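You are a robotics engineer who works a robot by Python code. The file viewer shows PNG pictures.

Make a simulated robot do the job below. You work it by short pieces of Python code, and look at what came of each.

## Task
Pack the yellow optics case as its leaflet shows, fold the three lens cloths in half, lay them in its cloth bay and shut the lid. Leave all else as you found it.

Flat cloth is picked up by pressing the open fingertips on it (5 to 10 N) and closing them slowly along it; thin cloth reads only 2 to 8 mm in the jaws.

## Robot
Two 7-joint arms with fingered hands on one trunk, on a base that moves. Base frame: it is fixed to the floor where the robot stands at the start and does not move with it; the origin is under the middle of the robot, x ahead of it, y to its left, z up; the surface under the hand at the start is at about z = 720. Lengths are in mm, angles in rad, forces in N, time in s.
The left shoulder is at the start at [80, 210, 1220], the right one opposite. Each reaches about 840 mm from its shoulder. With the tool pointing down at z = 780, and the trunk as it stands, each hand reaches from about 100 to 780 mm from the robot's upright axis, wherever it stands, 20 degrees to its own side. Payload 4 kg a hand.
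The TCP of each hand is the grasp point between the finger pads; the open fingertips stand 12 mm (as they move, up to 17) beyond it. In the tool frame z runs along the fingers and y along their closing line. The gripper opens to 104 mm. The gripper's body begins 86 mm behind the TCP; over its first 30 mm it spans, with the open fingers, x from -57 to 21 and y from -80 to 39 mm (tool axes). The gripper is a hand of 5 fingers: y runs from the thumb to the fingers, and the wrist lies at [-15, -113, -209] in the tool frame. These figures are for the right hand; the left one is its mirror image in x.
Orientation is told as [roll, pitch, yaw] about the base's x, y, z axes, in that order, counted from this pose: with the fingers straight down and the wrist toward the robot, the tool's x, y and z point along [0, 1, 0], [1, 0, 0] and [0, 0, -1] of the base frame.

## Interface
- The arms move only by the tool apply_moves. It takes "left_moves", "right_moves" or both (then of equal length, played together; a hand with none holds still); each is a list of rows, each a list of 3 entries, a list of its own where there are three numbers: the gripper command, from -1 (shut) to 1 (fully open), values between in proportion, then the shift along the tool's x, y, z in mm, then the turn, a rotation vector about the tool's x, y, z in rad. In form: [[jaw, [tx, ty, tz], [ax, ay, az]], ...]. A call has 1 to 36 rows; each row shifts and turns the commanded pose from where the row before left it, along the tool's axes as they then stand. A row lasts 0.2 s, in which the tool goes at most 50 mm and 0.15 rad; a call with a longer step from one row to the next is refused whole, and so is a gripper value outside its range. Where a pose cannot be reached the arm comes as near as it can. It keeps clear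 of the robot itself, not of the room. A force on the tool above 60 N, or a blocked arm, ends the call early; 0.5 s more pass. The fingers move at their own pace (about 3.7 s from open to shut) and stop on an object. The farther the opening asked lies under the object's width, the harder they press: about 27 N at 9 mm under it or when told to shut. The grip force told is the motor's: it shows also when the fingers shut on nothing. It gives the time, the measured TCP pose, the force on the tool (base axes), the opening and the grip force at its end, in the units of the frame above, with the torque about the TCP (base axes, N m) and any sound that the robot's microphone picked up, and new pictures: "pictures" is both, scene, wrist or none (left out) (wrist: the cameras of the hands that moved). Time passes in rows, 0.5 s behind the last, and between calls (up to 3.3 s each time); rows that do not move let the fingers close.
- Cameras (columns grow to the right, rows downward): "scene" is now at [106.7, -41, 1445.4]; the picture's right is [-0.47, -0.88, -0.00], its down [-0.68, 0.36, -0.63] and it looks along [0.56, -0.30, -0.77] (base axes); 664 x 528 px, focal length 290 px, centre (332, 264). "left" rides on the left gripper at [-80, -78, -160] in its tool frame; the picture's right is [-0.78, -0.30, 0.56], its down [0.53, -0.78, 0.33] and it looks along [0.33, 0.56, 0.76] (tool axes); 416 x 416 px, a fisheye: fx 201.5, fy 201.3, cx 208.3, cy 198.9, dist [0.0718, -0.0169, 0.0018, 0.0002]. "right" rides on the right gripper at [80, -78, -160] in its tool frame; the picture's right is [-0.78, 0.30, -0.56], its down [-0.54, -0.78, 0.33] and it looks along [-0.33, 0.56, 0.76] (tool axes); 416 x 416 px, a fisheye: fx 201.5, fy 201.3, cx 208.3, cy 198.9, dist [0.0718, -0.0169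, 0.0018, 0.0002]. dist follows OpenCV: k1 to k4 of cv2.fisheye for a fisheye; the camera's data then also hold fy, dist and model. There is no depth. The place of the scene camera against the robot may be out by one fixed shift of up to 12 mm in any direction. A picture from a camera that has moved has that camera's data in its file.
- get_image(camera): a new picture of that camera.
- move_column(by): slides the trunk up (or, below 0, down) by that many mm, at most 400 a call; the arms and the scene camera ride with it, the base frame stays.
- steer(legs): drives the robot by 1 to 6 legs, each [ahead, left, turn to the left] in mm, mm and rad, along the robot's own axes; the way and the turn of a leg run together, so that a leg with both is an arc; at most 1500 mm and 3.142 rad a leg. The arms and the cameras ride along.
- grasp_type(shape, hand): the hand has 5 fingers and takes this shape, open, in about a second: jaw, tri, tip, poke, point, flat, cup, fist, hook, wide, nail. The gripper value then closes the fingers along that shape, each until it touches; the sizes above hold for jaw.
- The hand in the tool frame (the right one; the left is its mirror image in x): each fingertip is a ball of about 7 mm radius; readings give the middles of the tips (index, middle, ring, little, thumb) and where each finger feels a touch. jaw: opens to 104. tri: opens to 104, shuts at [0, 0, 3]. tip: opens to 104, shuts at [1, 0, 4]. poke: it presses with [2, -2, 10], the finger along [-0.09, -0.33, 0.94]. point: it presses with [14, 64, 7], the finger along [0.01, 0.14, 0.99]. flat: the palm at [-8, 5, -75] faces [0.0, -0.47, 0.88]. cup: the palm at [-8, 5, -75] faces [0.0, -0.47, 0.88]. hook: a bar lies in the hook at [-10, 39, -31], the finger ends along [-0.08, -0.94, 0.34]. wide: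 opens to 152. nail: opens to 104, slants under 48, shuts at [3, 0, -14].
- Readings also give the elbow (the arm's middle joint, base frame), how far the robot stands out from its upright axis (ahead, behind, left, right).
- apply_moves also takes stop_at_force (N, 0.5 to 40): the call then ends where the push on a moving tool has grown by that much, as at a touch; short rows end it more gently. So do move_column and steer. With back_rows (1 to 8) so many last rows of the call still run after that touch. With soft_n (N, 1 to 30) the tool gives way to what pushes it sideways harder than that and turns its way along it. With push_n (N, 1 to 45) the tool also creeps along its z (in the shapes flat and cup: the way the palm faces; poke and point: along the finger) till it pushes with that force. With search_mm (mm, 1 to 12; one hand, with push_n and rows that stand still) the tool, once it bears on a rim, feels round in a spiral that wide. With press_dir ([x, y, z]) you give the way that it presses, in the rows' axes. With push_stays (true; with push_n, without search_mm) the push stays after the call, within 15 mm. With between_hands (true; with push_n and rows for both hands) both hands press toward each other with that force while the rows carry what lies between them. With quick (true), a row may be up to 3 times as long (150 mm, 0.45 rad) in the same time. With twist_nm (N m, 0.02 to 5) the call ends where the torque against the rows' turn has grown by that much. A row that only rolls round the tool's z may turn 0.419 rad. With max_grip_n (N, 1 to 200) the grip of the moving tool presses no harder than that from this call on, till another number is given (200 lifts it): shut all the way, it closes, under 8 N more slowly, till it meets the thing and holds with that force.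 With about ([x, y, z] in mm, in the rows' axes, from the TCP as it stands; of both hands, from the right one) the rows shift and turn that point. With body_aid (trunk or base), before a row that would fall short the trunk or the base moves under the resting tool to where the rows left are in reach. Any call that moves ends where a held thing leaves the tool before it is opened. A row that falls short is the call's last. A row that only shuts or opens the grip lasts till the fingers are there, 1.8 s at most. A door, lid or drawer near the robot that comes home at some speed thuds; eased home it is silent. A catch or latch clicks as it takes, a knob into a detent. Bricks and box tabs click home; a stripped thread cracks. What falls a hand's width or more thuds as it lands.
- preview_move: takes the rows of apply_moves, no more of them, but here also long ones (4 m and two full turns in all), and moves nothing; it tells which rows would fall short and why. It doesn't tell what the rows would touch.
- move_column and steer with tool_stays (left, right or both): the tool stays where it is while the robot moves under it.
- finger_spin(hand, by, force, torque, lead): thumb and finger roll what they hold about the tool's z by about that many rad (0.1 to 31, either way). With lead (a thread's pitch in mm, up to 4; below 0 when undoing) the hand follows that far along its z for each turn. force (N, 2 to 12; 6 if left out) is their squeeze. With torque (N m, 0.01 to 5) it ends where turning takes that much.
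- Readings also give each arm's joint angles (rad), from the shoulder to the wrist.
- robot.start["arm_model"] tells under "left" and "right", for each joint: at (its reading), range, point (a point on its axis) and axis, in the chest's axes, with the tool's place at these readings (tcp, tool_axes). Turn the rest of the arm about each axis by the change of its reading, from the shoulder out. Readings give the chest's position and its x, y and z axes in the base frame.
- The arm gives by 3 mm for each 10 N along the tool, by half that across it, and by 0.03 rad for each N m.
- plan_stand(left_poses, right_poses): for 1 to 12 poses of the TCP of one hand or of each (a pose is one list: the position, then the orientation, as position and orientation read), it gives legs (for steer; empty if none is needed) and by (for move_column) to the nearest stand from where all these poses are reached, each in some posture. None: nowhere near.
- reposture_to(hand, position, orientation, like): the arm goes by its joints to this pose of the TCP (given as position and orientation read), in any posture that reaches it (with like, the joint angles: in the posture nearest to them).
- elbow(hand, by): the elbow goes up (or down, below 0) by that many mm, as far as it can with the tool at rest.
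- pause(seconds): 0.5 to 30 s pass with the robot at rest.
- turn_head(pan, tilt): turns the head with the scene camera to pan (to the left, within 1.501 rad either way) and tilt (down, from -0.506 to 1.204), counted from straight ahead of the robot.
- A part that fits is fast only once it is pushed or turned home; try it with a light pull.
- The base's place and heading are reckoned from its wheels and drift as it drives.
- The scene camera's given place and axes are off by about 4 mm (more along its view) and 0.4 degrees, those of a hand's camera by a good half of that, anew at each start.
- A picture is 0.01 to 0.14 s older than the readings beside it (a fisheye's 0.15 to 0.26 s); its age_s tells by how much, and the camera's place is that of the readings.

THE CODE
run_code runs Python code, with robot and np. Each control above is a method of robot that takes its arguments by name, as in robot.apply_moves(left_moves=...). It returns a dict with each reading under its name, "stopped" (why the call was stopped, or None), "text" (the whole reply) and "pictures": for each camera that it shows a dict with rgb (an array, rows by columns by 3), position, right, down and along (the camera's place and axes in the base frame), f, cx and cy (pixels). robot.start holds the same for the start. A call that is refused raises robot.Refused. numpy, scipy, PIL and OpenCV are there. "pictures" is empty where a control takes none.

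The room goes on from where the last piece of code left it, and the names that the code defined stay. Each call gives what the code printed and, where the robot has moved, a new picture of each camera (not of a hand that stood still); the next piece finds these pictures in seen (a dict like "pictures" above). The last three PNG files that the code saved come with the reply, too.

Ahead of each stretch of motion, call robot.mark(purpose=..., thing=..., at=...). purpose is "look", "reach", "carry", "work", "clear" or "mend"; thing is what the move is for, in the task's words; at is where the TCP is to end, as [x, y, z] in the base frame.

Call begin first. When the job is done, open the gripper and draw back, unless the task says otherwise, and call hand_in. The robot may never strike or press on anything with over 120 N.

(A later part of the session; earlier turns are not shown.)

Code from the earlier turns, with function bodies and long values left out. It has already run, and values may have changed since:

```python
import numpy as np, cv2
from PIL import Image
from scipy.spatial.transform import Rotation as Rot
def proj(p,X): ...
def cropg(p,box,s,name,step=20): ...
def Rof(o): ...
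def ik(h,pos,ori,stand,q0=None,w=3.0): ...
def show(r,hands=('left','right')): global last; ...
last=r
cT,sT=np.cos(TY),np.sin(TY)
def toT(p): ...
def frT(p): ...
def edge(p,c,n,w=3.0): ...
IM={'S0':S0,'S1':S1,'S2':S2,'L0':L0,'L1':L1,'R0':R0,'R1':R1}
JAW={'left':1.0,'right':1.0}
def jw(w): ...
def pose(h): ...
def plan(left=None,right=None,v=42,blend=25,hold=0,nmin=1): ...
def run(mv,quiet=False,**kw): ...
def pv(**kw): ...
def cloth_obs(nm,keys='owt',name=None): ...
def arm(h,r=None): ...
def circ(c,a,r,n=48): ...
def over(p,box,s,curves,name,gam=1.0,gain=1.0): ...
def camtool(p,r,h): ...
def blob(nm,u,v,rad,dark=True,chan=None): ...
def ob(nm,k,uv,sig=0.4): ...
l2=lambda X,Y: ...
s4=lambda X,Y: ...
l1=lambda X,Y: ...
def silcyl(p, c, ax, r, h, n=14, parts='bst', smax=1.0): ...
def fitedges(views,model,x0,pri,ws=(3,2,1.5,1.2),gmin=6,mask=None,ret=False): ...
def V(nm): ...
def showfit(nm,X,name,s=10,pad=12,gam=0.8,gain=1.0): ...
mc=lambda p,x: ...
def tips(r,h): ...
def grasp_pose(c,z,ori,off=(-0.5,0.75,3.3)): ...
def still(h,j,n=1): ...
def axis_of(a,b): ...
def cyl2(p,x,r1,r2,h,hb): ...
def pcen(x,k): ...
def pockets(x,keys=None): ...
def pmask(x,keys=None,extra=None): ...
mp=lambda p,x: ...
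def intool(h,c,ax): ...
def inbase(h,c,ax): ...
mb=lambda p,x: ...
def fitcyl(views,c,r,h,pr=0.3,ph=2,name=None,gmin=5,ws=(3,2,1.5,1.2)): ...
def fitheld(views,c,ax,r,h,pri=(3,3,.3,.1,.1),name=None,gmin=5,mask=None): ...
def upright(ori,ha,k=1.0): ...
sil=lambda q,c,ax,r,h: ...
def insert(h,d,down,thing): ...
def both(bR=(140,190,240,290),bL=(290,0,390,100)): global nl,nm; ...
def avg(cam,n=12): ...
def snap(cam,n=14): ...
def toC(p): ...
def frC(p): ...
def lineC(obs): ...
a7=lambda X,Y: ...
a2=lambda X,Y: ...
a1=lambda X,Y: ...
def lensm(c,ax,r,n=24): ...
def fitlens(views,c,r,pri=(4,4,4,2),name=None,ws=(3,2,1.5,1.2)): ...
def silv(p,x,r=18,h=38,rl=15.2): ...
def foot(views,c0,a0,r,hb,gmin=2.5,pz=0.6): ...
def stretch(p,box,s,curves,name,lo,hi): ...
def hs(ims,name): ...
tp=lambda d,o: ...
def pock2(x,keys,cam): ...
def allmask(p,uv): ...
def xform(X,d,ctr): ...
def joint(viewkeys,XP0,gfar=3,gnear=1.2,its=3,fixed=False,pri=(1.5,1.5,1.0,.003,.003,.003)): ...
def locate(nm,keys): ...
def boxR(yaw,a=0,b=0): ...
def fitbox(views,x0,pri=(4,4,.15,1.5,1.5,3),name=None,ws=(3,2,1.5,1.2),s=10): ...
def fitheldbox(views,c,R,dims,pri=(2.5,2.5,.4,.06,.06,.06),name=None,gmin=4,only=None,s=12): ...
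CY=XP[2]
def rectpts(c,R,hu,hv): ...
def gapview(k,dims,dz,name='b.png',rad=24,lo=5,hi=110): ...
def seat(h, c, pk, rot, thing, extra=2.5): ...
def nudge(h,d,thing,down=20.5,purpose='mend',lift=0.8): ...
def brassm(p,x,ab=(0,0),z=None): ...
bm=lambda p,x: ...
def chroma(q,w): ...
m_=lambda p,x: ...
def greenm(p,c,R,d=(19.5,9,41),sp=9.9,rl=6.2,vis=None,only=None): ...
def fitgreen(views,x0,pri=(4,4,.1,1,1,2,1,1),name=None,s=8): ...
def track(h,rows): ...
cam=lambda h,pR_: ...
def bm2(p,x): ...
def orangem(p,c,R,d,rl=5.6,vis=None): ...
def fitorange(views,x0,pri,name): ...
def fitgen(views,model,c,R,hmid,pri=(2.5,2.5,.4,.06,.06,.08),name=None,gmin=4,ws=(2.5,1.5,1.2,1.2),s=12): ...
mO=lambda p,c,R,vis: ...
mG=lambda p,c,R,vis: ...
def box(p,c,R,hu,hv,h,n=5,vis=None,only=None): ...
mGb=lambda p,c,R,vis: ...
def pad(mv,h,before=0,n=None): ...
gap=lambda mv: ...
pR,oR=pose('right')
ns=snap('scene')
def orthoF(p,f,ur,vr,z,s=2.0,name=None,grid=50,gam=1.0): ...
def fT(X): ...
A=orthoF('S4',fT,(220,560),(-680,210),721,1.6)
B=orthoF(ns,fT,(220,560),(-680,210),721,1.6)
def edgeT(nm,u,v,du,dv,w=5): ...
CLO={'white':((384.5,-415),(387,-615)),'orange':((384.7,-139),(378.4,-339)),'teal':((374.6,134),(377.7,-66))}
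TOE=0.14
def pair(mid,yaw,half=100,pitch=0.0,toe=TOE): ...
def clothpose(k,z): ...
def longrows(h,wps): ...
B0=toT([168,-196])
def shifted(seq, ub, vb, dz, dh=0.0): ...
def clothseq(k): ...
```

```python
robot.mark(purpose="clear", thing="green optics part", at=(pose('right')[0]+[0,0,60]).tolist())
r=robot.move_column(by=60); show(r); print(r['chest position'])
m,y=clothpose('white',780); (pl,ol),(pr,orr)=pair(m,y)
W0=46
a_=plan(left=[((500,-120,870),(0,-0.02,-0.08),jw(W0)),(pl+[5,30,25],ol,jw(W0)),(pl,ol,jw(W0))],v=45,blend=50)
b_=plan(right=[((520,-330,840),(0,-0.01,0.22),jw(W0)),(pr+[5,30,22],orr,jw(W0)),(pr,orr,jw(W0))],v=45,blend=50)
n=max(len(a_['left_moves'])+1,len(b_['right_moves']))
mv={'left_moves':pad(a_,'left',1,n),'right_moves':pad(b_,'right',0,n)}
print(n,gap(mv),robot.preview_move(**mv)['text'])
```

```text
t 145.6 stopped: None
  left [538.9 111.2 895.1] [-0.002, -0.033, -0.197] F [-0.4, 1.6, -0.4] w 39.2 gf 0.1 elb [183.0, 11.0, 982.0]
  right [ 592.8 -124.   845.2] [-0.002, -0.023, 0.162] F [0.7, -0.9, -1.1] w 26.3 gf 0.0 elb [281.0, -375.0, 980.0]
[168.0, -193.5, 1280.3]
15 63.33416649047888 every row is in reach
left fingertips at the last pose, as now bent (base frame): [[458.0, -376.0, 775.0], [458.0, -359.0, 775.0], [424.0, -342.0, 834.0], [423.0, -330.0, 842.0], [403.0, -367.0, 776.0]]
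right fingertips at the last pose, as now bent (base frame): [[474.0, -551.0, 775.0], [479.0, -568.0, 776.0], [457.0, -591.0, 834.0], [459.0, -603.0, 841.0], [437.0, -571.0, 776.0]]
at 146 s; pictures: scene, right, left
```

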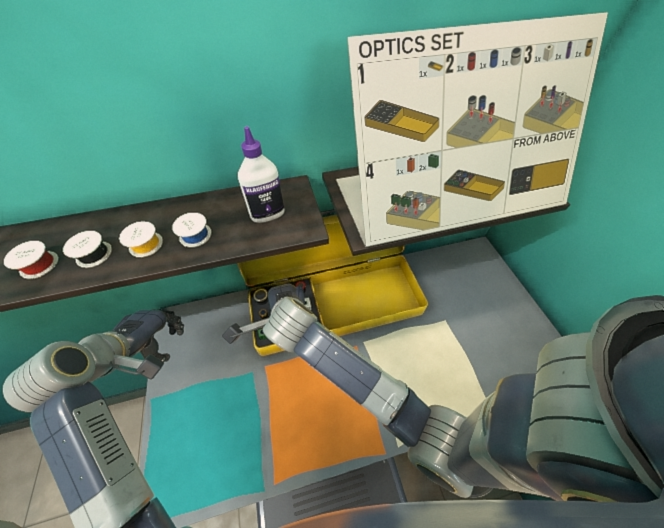

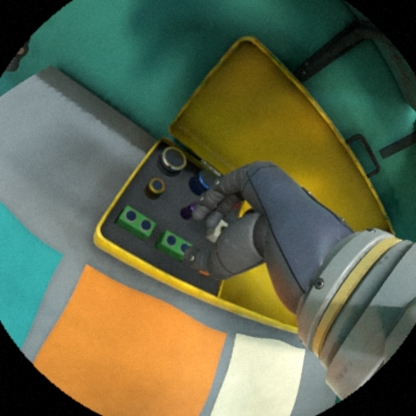

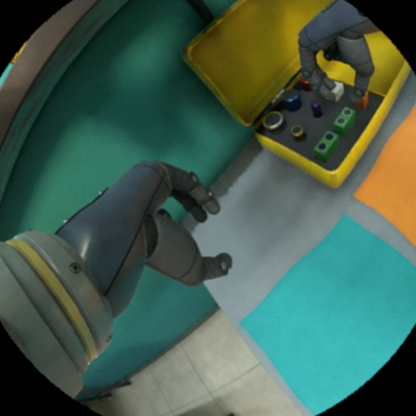

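```python
pc=IM['L1']['position']+[2,-2,0]; Rl=Rof([0,0,0.121])
cs=[np.array([pc+Rl@[x,0,0]+Rl@[0,-25,0],pc+Rl@[x,0,0]+Rl@[0,25,0]]) for x in (-30,-20,-10,0,10,20)]
A=over('S3',(335,295,400,345),12,cs+[pc],None)
pc=IM['R43']['position']; Rr=Rof([0,-0.044,0.304]); S_=seen['scene']
Image.fromarray(A).save('a.png')
nl=snap('left'); cropg(IM[nl],(285,0,400,115),8,'b.png')
pR,oR=pose('right'); Rr=Rof(oR)
over(nl,(285,0,400,115),8,[np.array([pR+Rr@[-40,y,z] for y in (-30,40)]) for z in (0,-20,-40,-60)],'b.png',0.6)
```

```text
at 146 s; pictures: a.png, b.png
```

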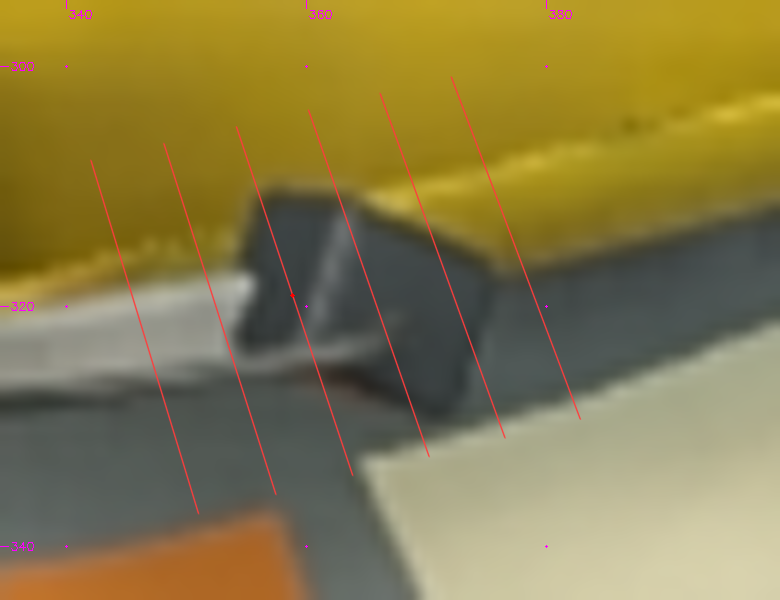

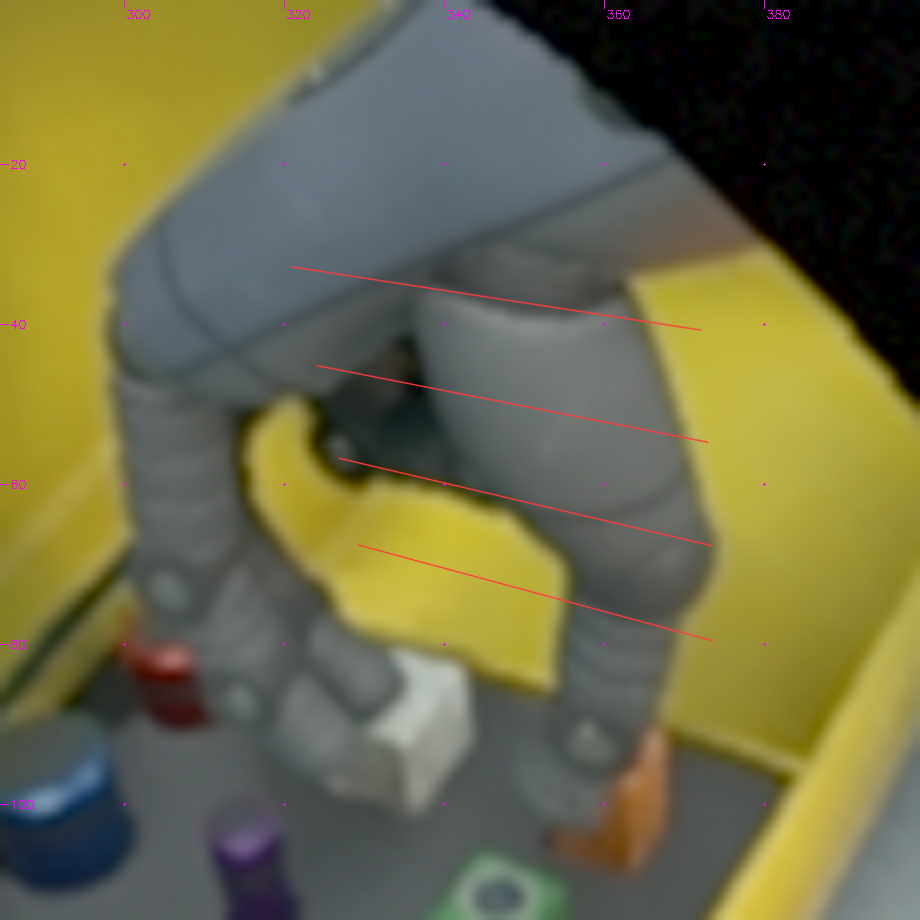

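```python
def pair(mid,yaw,half=103,pitch=-0.01,lean=0.07):
    mid=np.asarray(mid,float); d=np.array([-np.sin(yaw),np.cos(yaw),0])
    return (mid+half*d,(-lean,pitch,yaw)),(mid-half*d,(lean,pitch,yaw))
m,y=clothpose('white',770); (pl,ol),(pr,orr)=pair(m,y)
a_=plan(left=[((500,-120,870),(-0.03,-0.02,0.0),jw(W0)),(pl+[5,35,30],ol,jw(W0)),(pl,ol,jw(W0))],v=45,blend=50)
b_=plan(right=[((520,-330,840),(0.04,-0.01,0.15),jw(W0)),(pr+[5,30,28],orr,jw(W0)),(pr,orr,jw(W0))],v=45,blend=50)
n=max(len(a_['left_moves'])+1,len(b_['right_moves']))
mv={'left_moves':pad(a_,'left',1,n),'right_moves':pad(b_,'right',0,n)}
pvw=robot.preview_move(**mv)['text']; print(n,gap(mv),pvw)
if pvw.startswith('every') and gap(mv)>64:
    robot.mark(purpose="reach", thing="white lens cloth", at=(pr-[0,0,39]).tolist())
    r=run(mv); print(r['left_fingertips'],r['right_fingertips'],r['left_joint angles'],r['right_joint angles'])
    nm=snap('right'); nl=snap('left'); ns=snap('scene')
    mk=[fT([385.75,-515+s*103,721]) for s in (1,-1)]
    Image.fromarray(np.hstack([orthoF(k,fT,(220,560),(-680,-340),721,1.5) for k in (nl,ns,nm)])).save('a.png')
    cropg(IM[ns],(235,265,345,365),8,'b.png')
```

```text
15 68.77355110748562 every row is in reach
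left fingertips at the last pose, as now bent (base frame): [[459.0, -370.0, 767.0], [456.0, -353.0, 765.0], [419.0, -337.0, 823.0], [417.0, -325.0, 829.0], [403.0, -368.0, 766.0]]
right fingertips at the last pose, as now bent (base frame): [[477.0, -556.0, 766.0], [479.0, -574.0, 765.0], [454.0, -597.0, 822.0], [454.0, -610.0, 828.0], [437.0, -570.0, 766.0]]
t 149.9 stopped: None
  left [ 429.9 -364.3  769.9] [-0.065, -0.009, 0.129] F [0.2, 1.9, 0.8] w 44.7 gf 0.2 elb [313.0, -50.0, 1004.0]
  right [ 457.8 -567.5  768.3] [0.07, -0.011, 0.129] F [0.2, -0.4, -0.4] w 44.2 gf 0.0 elb [117.0, -627.0, 1170.0]
  >> ["left joints allow a turn about the tool's z of: [3.491, -1.396]", "right joints allow a turn about the tool's z of: [0.0, 0.0]"]
[[-8.8, 30.0, 3.8], [9.0, 30.4, 4.7], [25.2, -7.5, -55.0], [37.2, -7.8, -61.4], [0.1, -29.8, 2.5]] [[9.3, 29.9, 4.6], [-9.2, 28.9, 4.8], [-25.2, -7.1, -54.9], [-37.8, -9.4, -62.5], [0.7, -31.3, 2.8]] [-0.918, 0.443, -0.86, 1.108, -0.326, -1.466, 1.794] [-0.915, -1.141, 0.682, 1.634, 1.536, -0.218, -0.688]
at 150 s; pictures: scene, right, left, a.png, b.png
```

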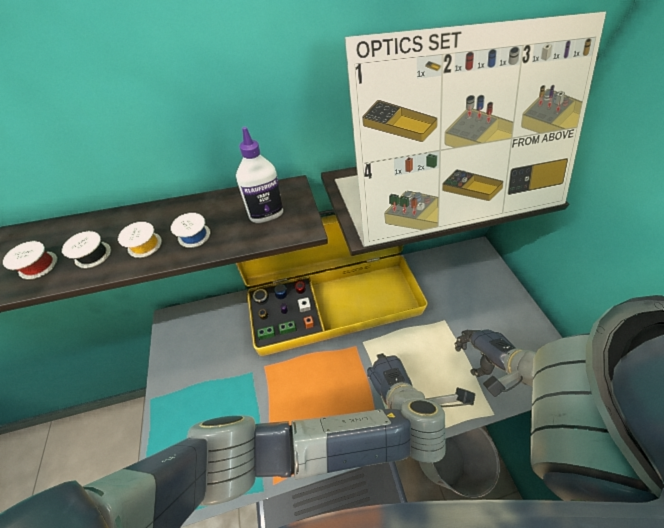

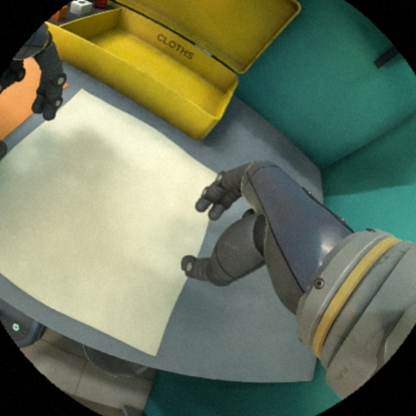

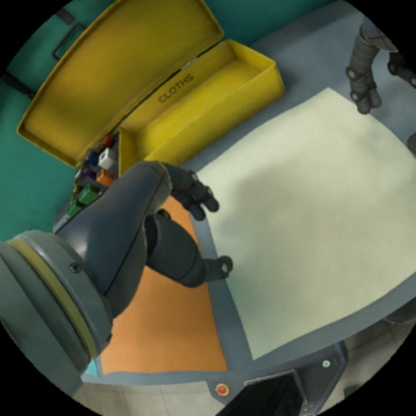

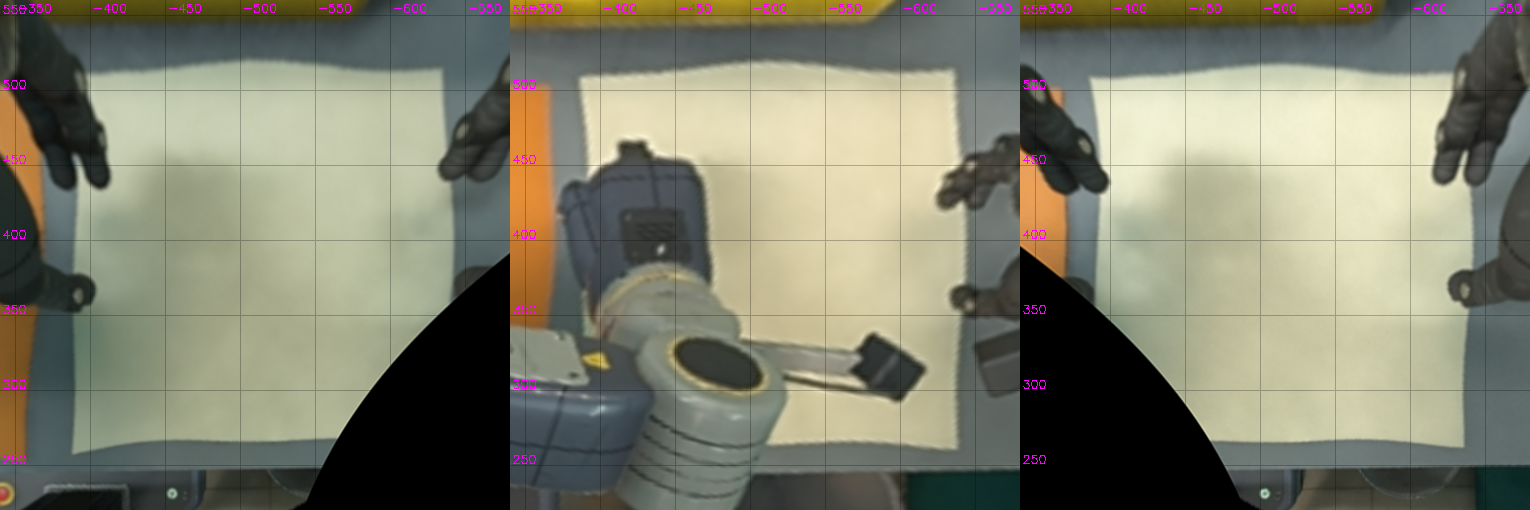

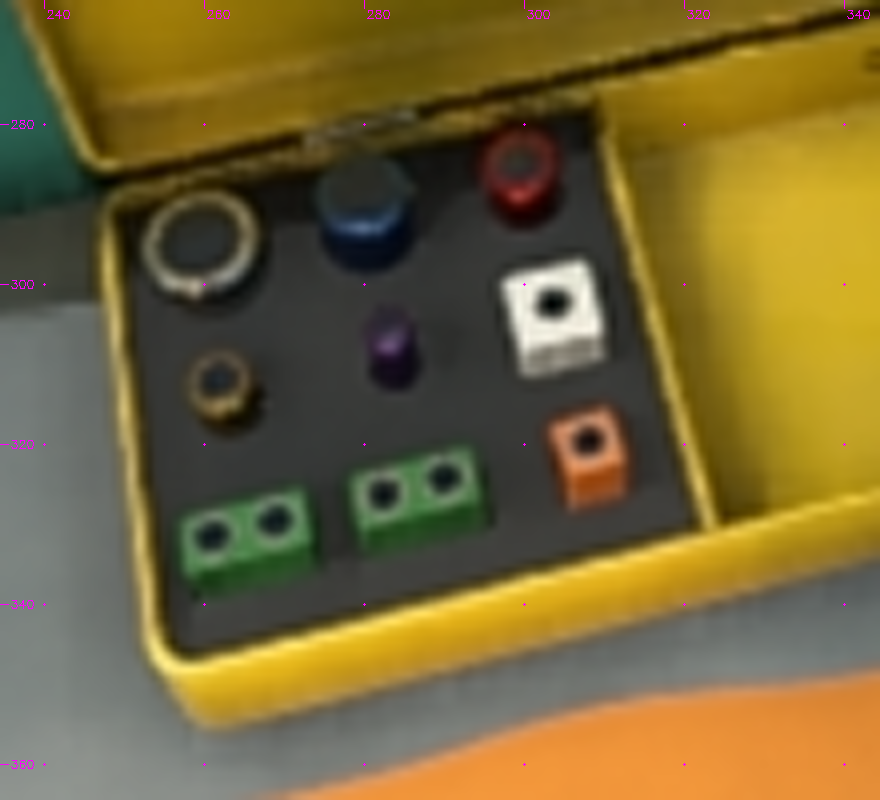

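```python
def pairplan(seq,v=30,blend=30,jaw=None,nmin=1):
    # seq: list of (mid,yaw,dict)
    ps=[pair(s[0],s[1],**(s[2] if len(s)>2 else {})) for s in seq]
    js=jaw or [None]*len(ps)
    return plan(left=[(p[0][0],p[0][1],j) for p,j in zip(ps,js)],right=[(p[1][0],p[1][1],j) for p,j in zip(ps,js)],v=v,blend=blend,nmin=nmin)
def ptxt(mv): return '\n'.join(l for l in robot.preview_move(**mv)['text'].split('\n') if 'fingertips' not in l)
seq=clothseq('white')
print(ptxt(dict(left_moves=longrows('left',[s[0] for s in seq[1:]]),right_moves=longrows('right',[s[1] for s in seq[1:]]))))
st=(168,-196,0.12,1280)
for q0 in (last['right_joint angles'],[0.9,0.0,0.3,1.8,0.5,-1.3,-0.9]):
    q=q0
    for s in seq[1:]:
        q,e,pts,ax=ik('right',s[1][0],s[1][1],st,q); print(round(e,1),q,pts[3].round())
    print()
```

```text
every row is in reach
0.0 [-0.87 -1.    0.71  1.49  1.64 -0.27 -0.92] [ 117. -605. 1131.]
0.0 [-0.7  -1.13  0.89  1.85  1.33 -0.55 -0.57] [  71. -587. 1164.]
0.0 [-0.86 -0.92  1.07  1.98  0.94 -0.78 -0.15] [ 121. -588. 1105.]
0.0 [-1.18 -0.69  1.25  1.89  0.69 -0.87  0.05] [ 201. -578. 1053.]
0.0 [-1.28 -0.63  1.25  1.71  0.65 -0.84  0.03] [ 221. -571. 1043.]
13.7 [-1.85 -0.59  1.57  1.17  0.71 -0.54  0.  ] [ 318. -557. 1032.]
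0.0 [-1.8  -0.66  1.59  1.38  0.68 -0.77  0.1 ] [ 315. -574. 1044.]

0.0 [ 0.92 -0.17  0.36  1.49  0.74 -1.27 -1.46] [ 228. -340.  988.]
0.0 [ 0.93 -0.16  0.38  1.85  0.7  -1.57 -1.23] [ 231. -342.  987.]
0.0 [ 0.78 -0.13  0.17  1.98  0.61 -1.47 -0.88] [ 227. -356.  985.]
0.0 [ 0.62 -0.04 -0.01  1.89  0.48 -1.27 -0.61] [ 244. -379.  981.]
0.0 [ 0.59 -0.02 -0.03  1.71  0.42 -1.18 -0.62] [ 249. -383.  981.]
0.0 [ 0.46  0.28 -0.08  1.1   0.43 -0.83 -0.57] [ 332. -417.  987.]
0.0 [ 0.48  0.24 -0.07  1.38  0.37 -1.05 -0.49] [ 318. -413.  984.]
at 150 s; pictures: scene
```

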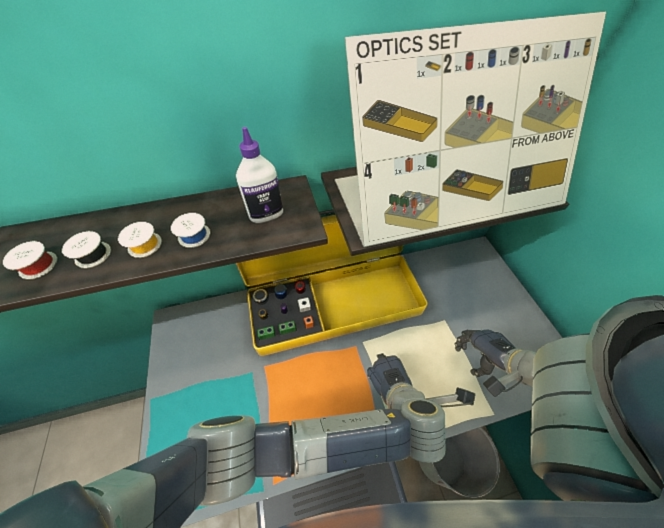

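```python
robot.mark(purpose="mend", thing="white lens cloth", at=last['right_position'])
r=robot.elbow(hand='right',by=-165); show(r); print(r['right_joint angles']); print([l for l in r['text'].split('\n') if 'allow' in l or 'elbow' in l])
seq=clothseq('white')
print(ptxt(dict(left_moves=longrows('left',[s[0] for s in seq[1:]]),right_moves=longrows('right',[s[1] for s in seq[1:]]))))
for k in (nl,nm):
    print(k,[(round(edgeT(k,512,v,1,0,4)[0],1),round(edgeT(k,260,v,1,0,4)[0],1)) for v in (-412,-618)],edgeT(k,400,-389,0,1,5),edgeT(k,400,-641,0,1,5))
```

```text
t 151.8 stopped: None
  left [ 430.5 -364.5  770.2] [-0.065, -0.009, 0.129] F [0.1, 0.5, 1.1] w 44.7 gf 0.1 elb [314.0, -51.0, 1004.0]
  right [ 458.4 -567.   769. ] [0.07, -0.012, 0.129] F [-0.2, -1.0, -0.3] w 44.2 gf 0.0 elb [141.0, -393.0, 1009.0]
[-0.005, -0.405, 0.941, 1.634, 0.965, -1.121, -1.147]
['left_elbow: [314.0, -51.0, 1004.0]', 'right_elbow: [141.0, -393.0, 1009.0]']
every row is in reach
L36 [(np.float64(511.7), np.float64(262.4)), (np.float64(513.5), np.float64(259.7))] (np.float64(400.0), np.float64(-389.73012041723933)) (np.float64(400.0), np.float64(-642.3145239225232))
R47 [(np.float64(508.7), np.float64(262.4)), (np.float64(511.0), np.float64(263.4))] (np.float64(400.0), np.float64(-391.50740981481783)) (np.float64(400.0), np.float64(-641.7774577113155))
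at 152 s; pictures: scene
```

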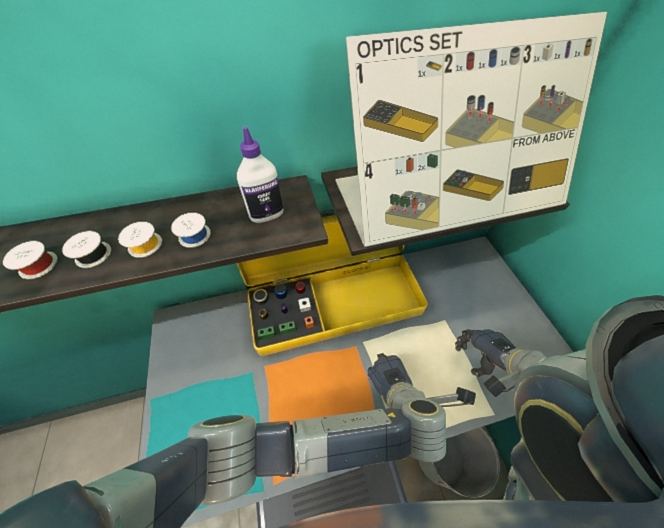

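```python
import inspect
print(pose('left'),pose('right'),JAW)
n1=snap('scene');n2=snap('left');n3=snap('right');print(n1,n2,n3)
from PIL import Image
Image.fromarray(IM[n1]['rgb']).resize((1328,1056),Image.LANCZOS).save('s.png')
Image.fromarray(np.hstack([IM[n2]['rgb'],IM[n3]['rgb']])).resize((1664,832),Image.LANCZOS).save('w.png')
```

```text
(array([ 430.5, -364.5,  770.2]), array([-0.07, -0.01,  0.13])) (array([ 458.4, -567. ,  769. ]), array([ 0.07, -0.01,  0.13])) {'left': -0.11538461538461542, 'right': -0.11538461538461542}
S8 L37 R48
at 152 s; pictures: s.png, w.png
```

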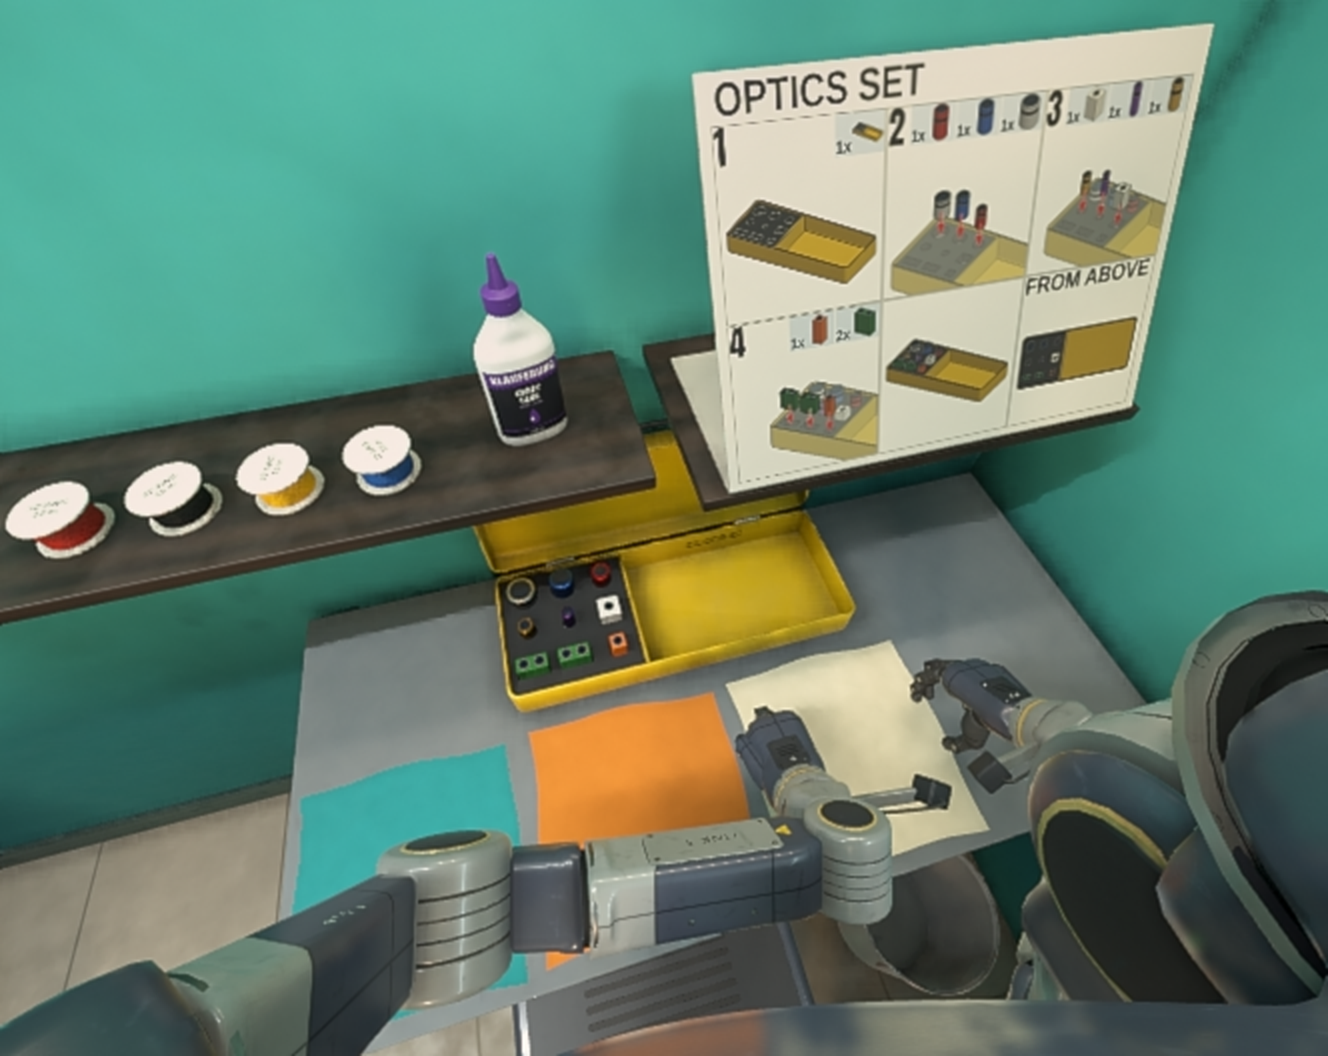

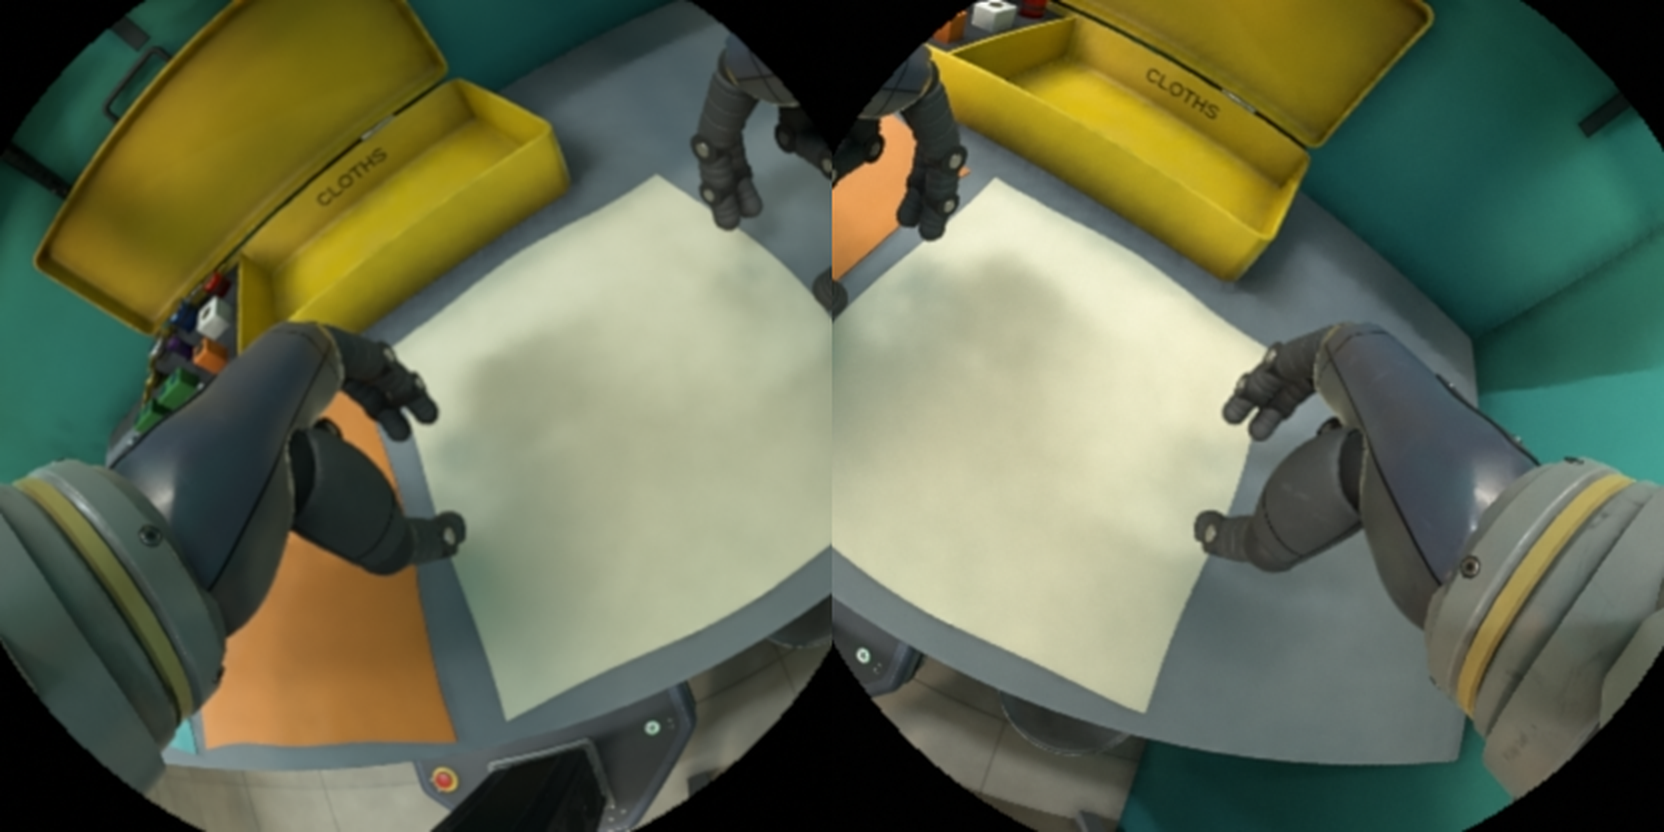

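```python
m,y=clothpose('white',733)
m=fT([386.5,-516,733]); print(m,y)
robot.mark(purpose='reach',thing='white lens cloth',at=[float(x) for x in pair(m,y)[1][0]])
mv=pairplan([(m,y)],v=16)
print(len(mv['left_moves']))
r=run(mv,max_grip_n=200)
def both(js): return {'left_moves':[[j,[0,0,0],[0,0,0]] for j in js],'right_moves':[[j,[0,0,0],[0,0,0]] for j in js]}
r=run(both([jw(46)]*4),push_n=7)
print(r['text'])
```

```text
[ 445.03 -466.47  733.  ] 0.13149934901936167
4
t 152.8 stopped: None
  left [ 431.5 -364.6  733.4] [-0.075, -0.016, 0.129] F [-0.1, 2.3, 4.5] w 44.8 gf 0.0 elb [311.0, -55.0, 1005.0]
  right [ 458.3 -568.5  733.3] [0.071, -0.012, 0.129] F [0.1, -0.9, 0.6] w 44.2 gf 0.1 elb [150.0, -394.0, 1005.0]
  >> ["left joints allow a turn about the tool's z of: [3.142, -1.047]", "right joints allow a turn about the tool's z of: [1.222, -2.967]"]
t 154.1 stopped: None
  left [ 431.2 -364.4  733. ] [-0.075, -0.014, 0.129] F [0.1, 3.5, 7.0] w 46.1 gf 0.1 elb [311.0, -55.0, 1005.0]
  right [ 458.8 -568.7  732.3] [0.068, -0.01, 0.127] F [-0.1, -3.1, 6.9] w 46.6 gf 0.0 elb [151.0, -394.0, 1005.0]
  >> ["left joints allow a turn about the tool's z of: [3.142, -1.047]", "right joints allow a turn about the tool's z of: [1.222, -2.967]"]
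time: 154.1
left_position: [431.2, -364.4, 733.0]
left_orientation: [-0.075, -0.014, 0.129]
left_ft_force: [0.1, 3.5, 7.0]
left_mean force: [0.26, 2.76, 6.13]
left_moment: [-0.16, 0.27, 0.04]
left_grip_width: 46.1
left_finger_force: 0.1
left_shape: tri
left_fingertips: [[-8.8, 30.0, 3.8], [9.0, 30.4, 4.7], [25.2, -7.5, -55.0], [37.2, -7.8, -61.4], [0.3, -30.2, 3.4]]
left_joint angles: [-0.962, 0.452, -0.859, 0.965, -0.332, -1.354, 1.874]
left_elbow: [311.0, -55.0, 1005.0]
right_position: [458.8, -568.7, 732.3]
right_orientation: [0.068, -0.01, 0.127]
right_ft_force: [-0.1, -3.1, 6.9]
right_mean force: [-0.15, -2.44, 6.28]
right_moment: [0.07, 0.06, 0.02]
right_grip_width: 46.6
right_finger_force: 0.0
right_shape: tri
right_fingertips: [[9.3, 29.9, 4.6], [-7.9, 30.0, 4.2], [-25.2, -7.1, -54.9], [-37.8, -9.4, -62.5], [0.7, -31.3, 2.8]]
right_joint angles: [-0.019, -0.368, 0.941, 1.497, 0.979, -1.045, -1.239]
right_elbow: [151.0, -394.0, 1005.0]
left joints allow a turn about the tool's z of: [3.142, -1.047]
right joints allow a turn about the tool's z of: [1.222, -2.967]
trunk travel left (down, up): [-655.0, 185.0]
robot x, y, heading: [168.1, -196.2, 0.121]
stands out: [310.0, 270.0, 300.0, 480.0]
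chest position: [166.8, -195.1, 1280.3]
chest axes: [[0.9928, 0.1195, -0.0004], [-0.1195, 0.9928, 0.0006], [0.0004, -0.0005, 1.0]]
head pan, tilt: [-0.25, 0.949]
at 154 s; pictures: scene, right, left
```

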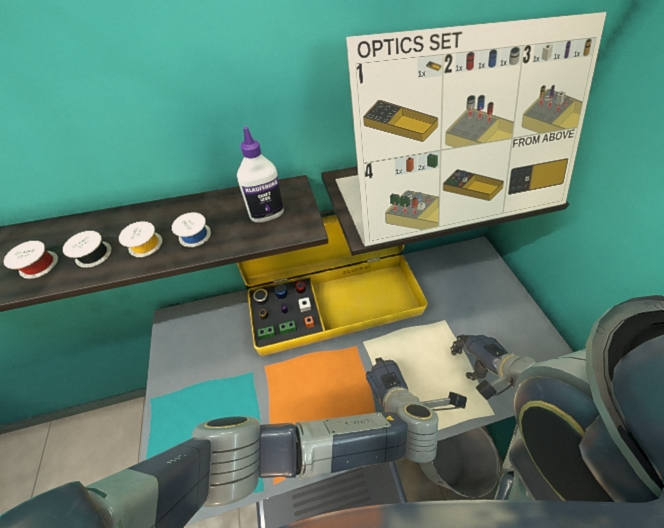

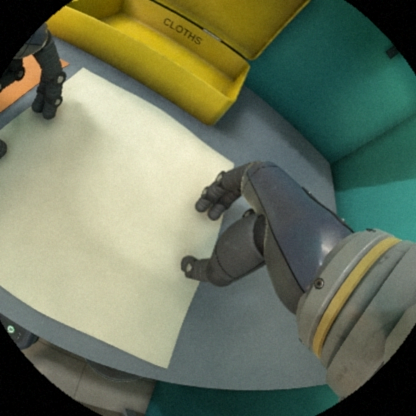

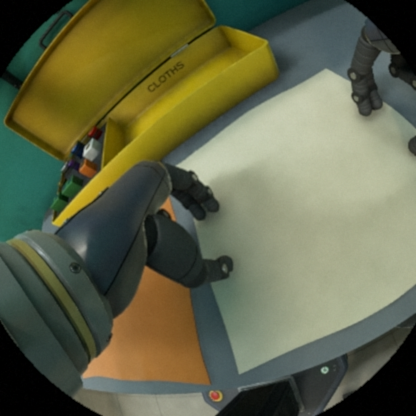

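```python
robot.mark(purpose='work',thing='white lens cloth',at=[float(x) for x in pose('right')[0]])
r=run(both([jw(38),jw(30),jw(22),jw(14),-1,-1]),push_n=7)
print(r['left_fingertips'],r['right_fingertips'])
def wpic(name='w.png',s=2):
    a=snap('left');b=snap('right'); Image.fromarray(np.hstack([IM[a]['rgb'],IM[b]['rgb']])).resize((832*s,416*s),Image.LANCZOS).save(name); return a,b
print(wpic())
```

```text
t 155.3 stopped: stopped in row 2 (left hand): the held thing left the tool; the commanded pose is now the measured one
  left [ 431.4 -364.7  732.5] [-0.075, -0.016, 0.129] F [-0.2, 1.1, 4.1] w 24.6 gf 0.1 elb [311.0, -55.0, 1005.0]
  right [ 459.5 -567.3  731.6] [0.072, -0.014, 0.129] F [2.8, 0.1, 3.6] w 15.0 gf 17.5 elb [151.0, -394.0, 1005.0]
  >> ["left joints allow a turn about the tool's z of: [3.142, -1.047]", "right joints allow a turn about the tool's z of: [1.222, -2.967]", 'stopped in row 2 (left hand): the held thing left the tool; the commanded pose is now the measured one']
[[-9.0, 22.0, 3.5], [9.4, 20.2, 3.0], [25.7, -7.2, -57.3], [36.4, -8.1, -62.8], [-1.0, -18.1, 1.8]] [[8.4, 10.6, 2.4], [-8.7, 10.4, 1.3], [-24.9, -7.4, -63.1], [-35.8, -8.0, -67.3], [2.4, 0.0, -3.1]]
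('L38', 'R49')
at 155 s; pictures: scene, right, left, w.png
```

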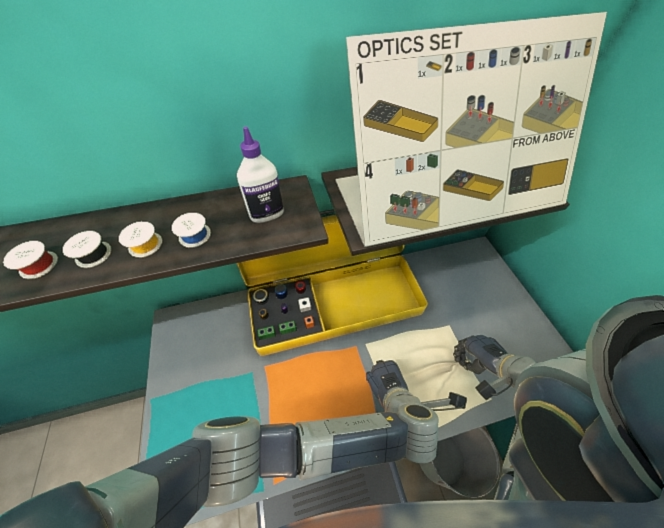

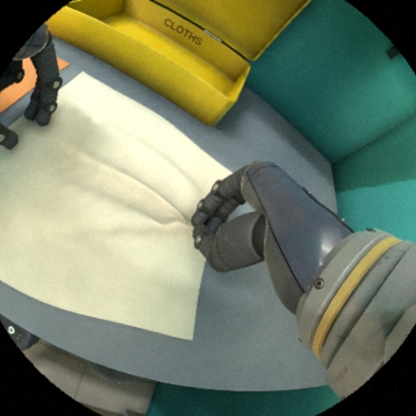

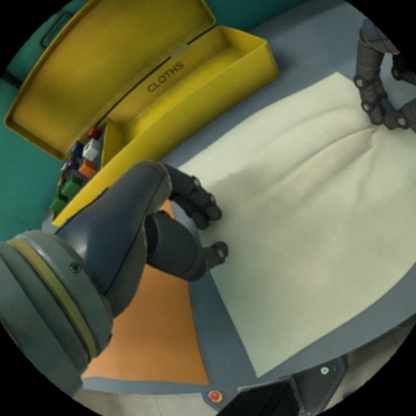

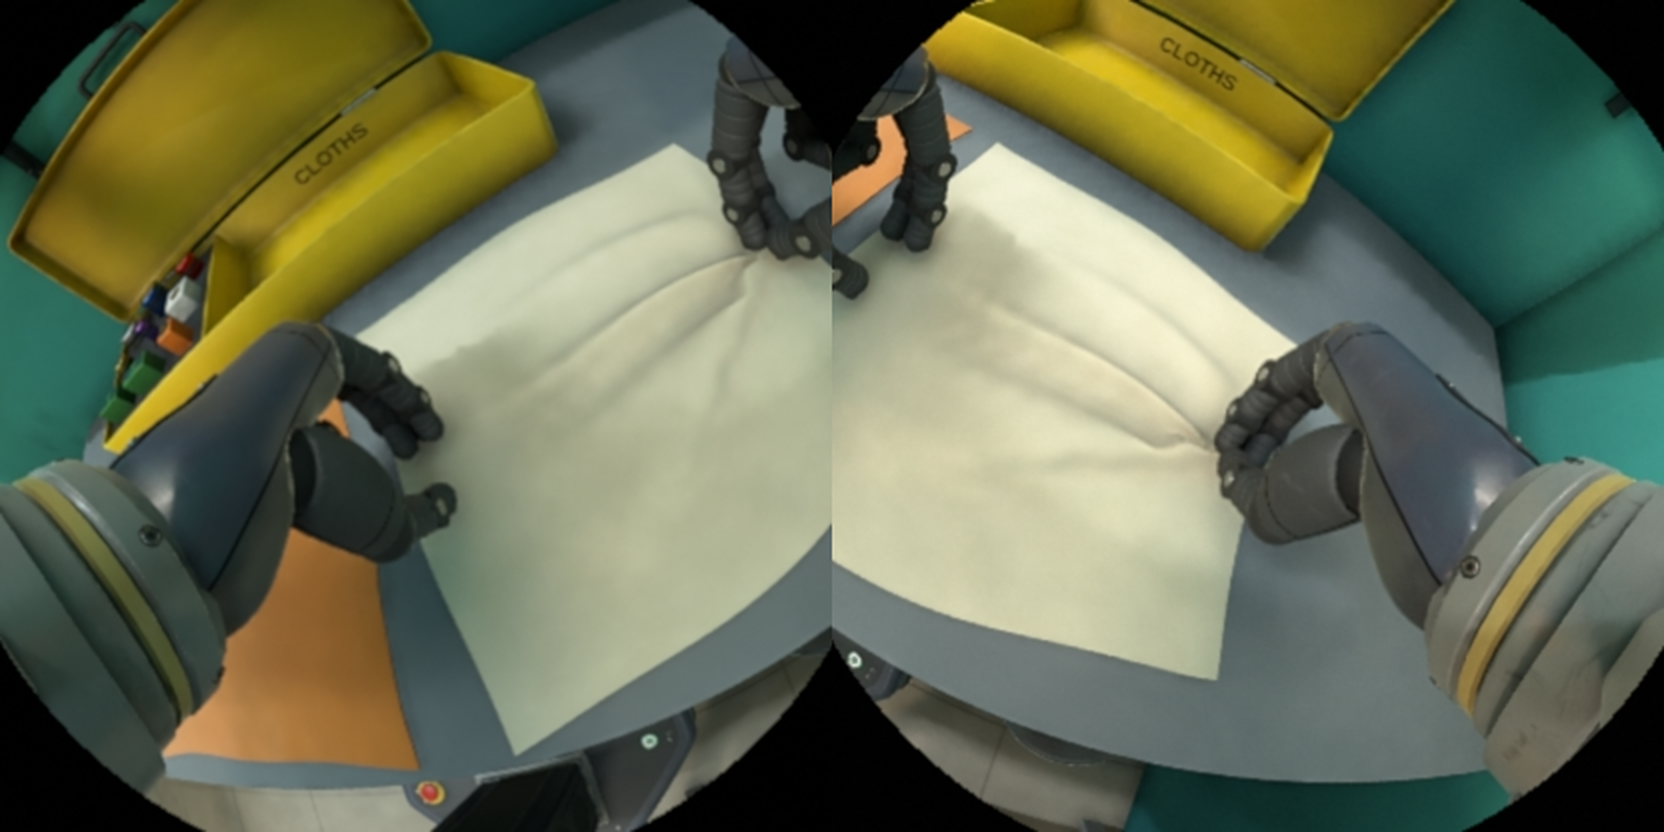

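```python
print(last['text'])
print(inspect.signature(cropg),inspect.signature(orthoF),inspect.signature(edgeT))
cropg(IM['L38'],(150,170,290,310),6,'a.png');cropg(IM['R49'],(130,150,270,290),6,'b.png');cropg(IM['R49'],(0,50,130,180),6,'c.png')
```

```text
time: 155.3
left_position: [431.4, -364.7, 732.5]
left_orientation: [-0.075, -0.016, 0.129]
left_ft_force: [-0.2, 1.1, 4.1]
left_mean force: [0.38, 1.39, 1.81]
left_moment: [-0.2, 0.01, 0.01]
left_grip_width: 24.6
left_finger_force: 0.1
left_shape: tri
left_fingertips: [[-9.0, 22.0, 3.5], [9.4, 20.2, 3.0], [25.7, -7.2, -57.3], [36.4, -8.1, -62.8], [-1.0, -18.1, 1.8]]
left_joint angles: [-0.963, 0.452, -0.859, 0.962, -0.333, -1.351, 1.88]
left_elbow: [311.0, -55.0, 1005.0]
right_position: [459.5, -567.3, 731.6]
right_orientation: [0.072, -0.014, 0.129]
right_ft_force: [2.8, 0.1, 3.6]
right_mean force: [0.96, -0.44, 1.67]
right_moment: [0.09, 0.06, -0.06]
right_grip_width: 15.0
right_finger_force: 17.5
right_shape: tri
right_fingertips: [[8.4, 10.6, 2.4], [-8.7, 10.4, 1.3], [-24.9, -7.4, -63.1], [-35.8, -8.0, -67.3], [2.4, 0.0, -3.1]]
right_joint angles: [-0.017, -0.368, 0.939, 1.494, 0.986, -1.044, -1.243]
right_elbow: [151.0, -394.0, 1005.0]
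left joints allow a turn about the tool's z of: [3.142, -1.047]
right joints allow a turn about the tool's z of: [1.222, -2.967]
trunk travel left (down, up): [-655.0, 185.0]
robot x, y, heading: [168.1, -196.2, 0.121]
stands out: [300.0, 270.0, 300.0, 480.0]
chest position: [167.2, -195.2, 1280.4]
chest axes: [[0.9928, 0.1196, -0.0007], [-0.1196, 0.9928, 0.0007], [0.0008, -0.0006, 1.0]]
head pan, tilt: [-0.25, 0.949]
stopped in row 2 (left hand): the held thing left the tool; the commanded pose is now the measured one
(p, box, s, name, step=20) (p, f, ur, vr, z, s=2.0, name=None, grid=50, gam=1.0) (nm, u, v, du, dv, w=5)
at 155 s; pictures: a.png, b.png, c.png
```

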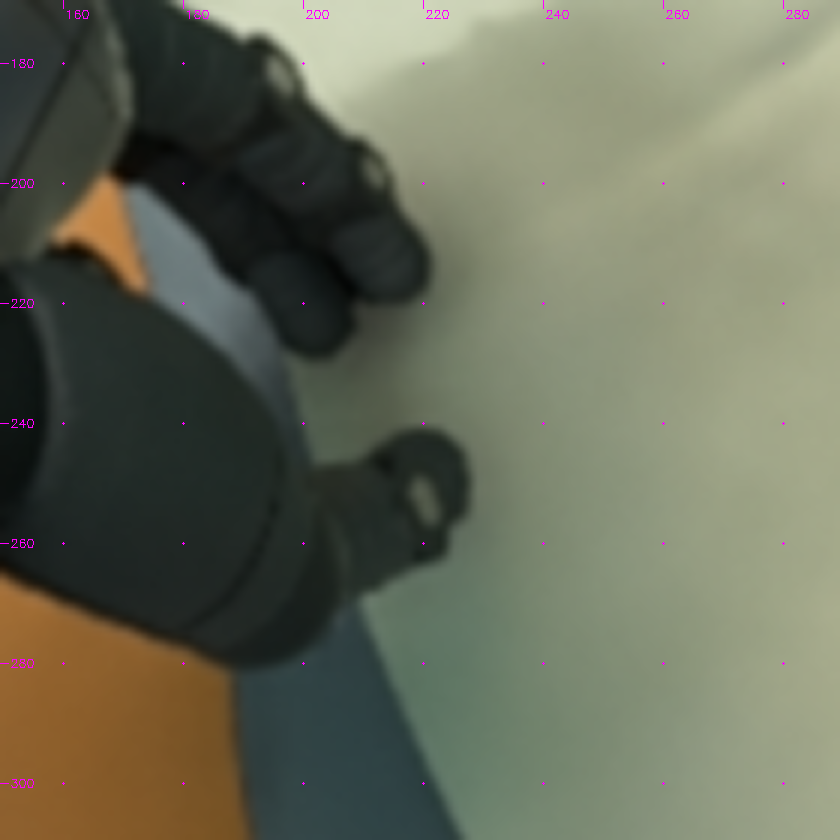

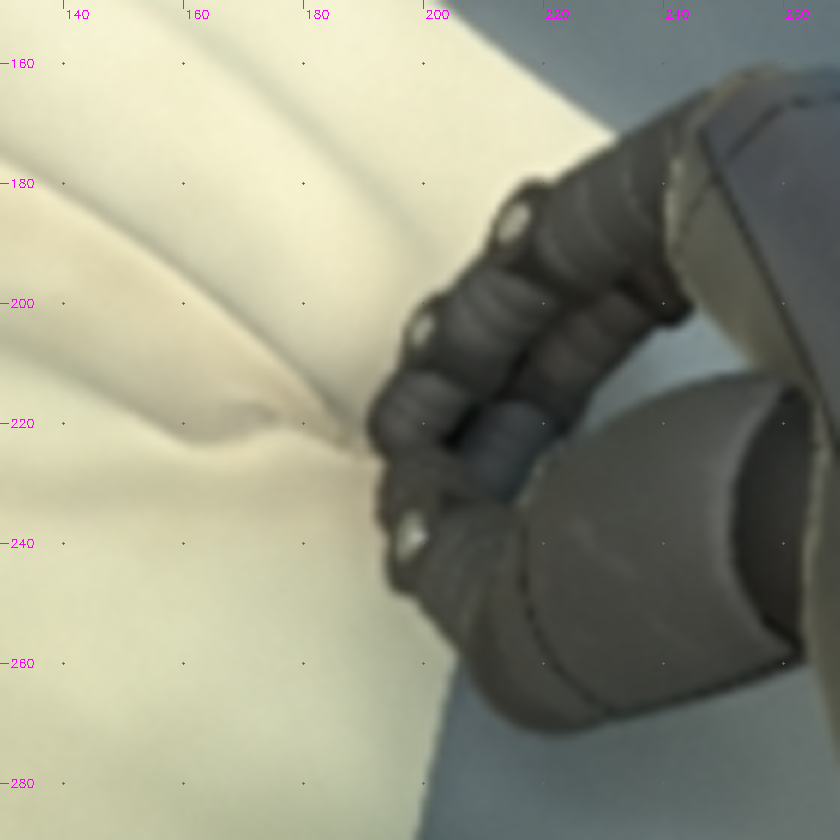

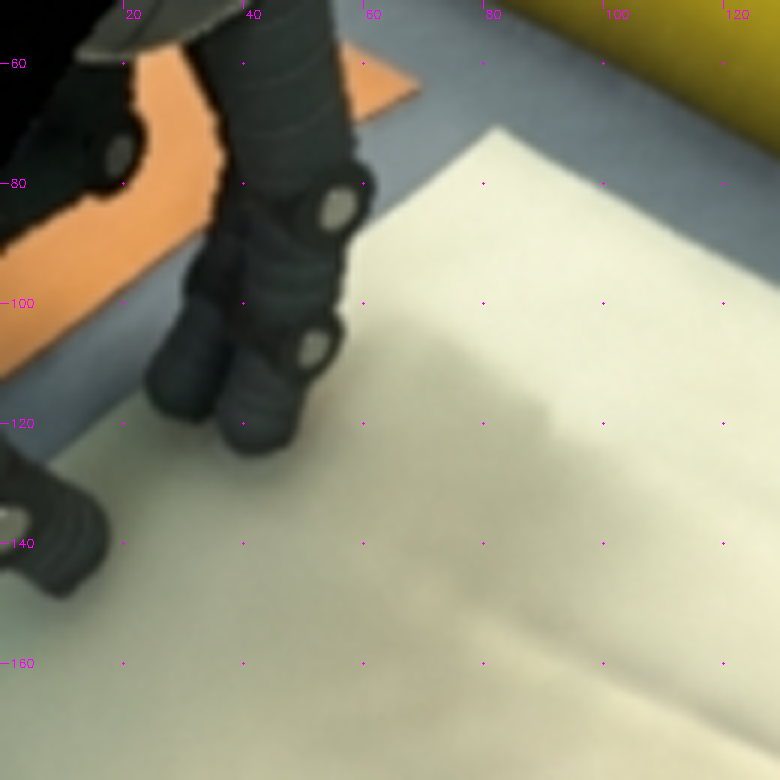

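```python
orthoF('L38',fT,(220,560),(-680,-340),721,2.5,'a.png'); orthoF('R49',fT,(220,560),(-680,-340),721,2.5,'b.png')
print(toT(pose('left')[0]),toT(pose('right')[0]))
```

```text
[ 385.05 -413.34  732.5 ] [ 388.9  -617.84  731.6 ]
at 155 s; pictures: a.png, b.png
```

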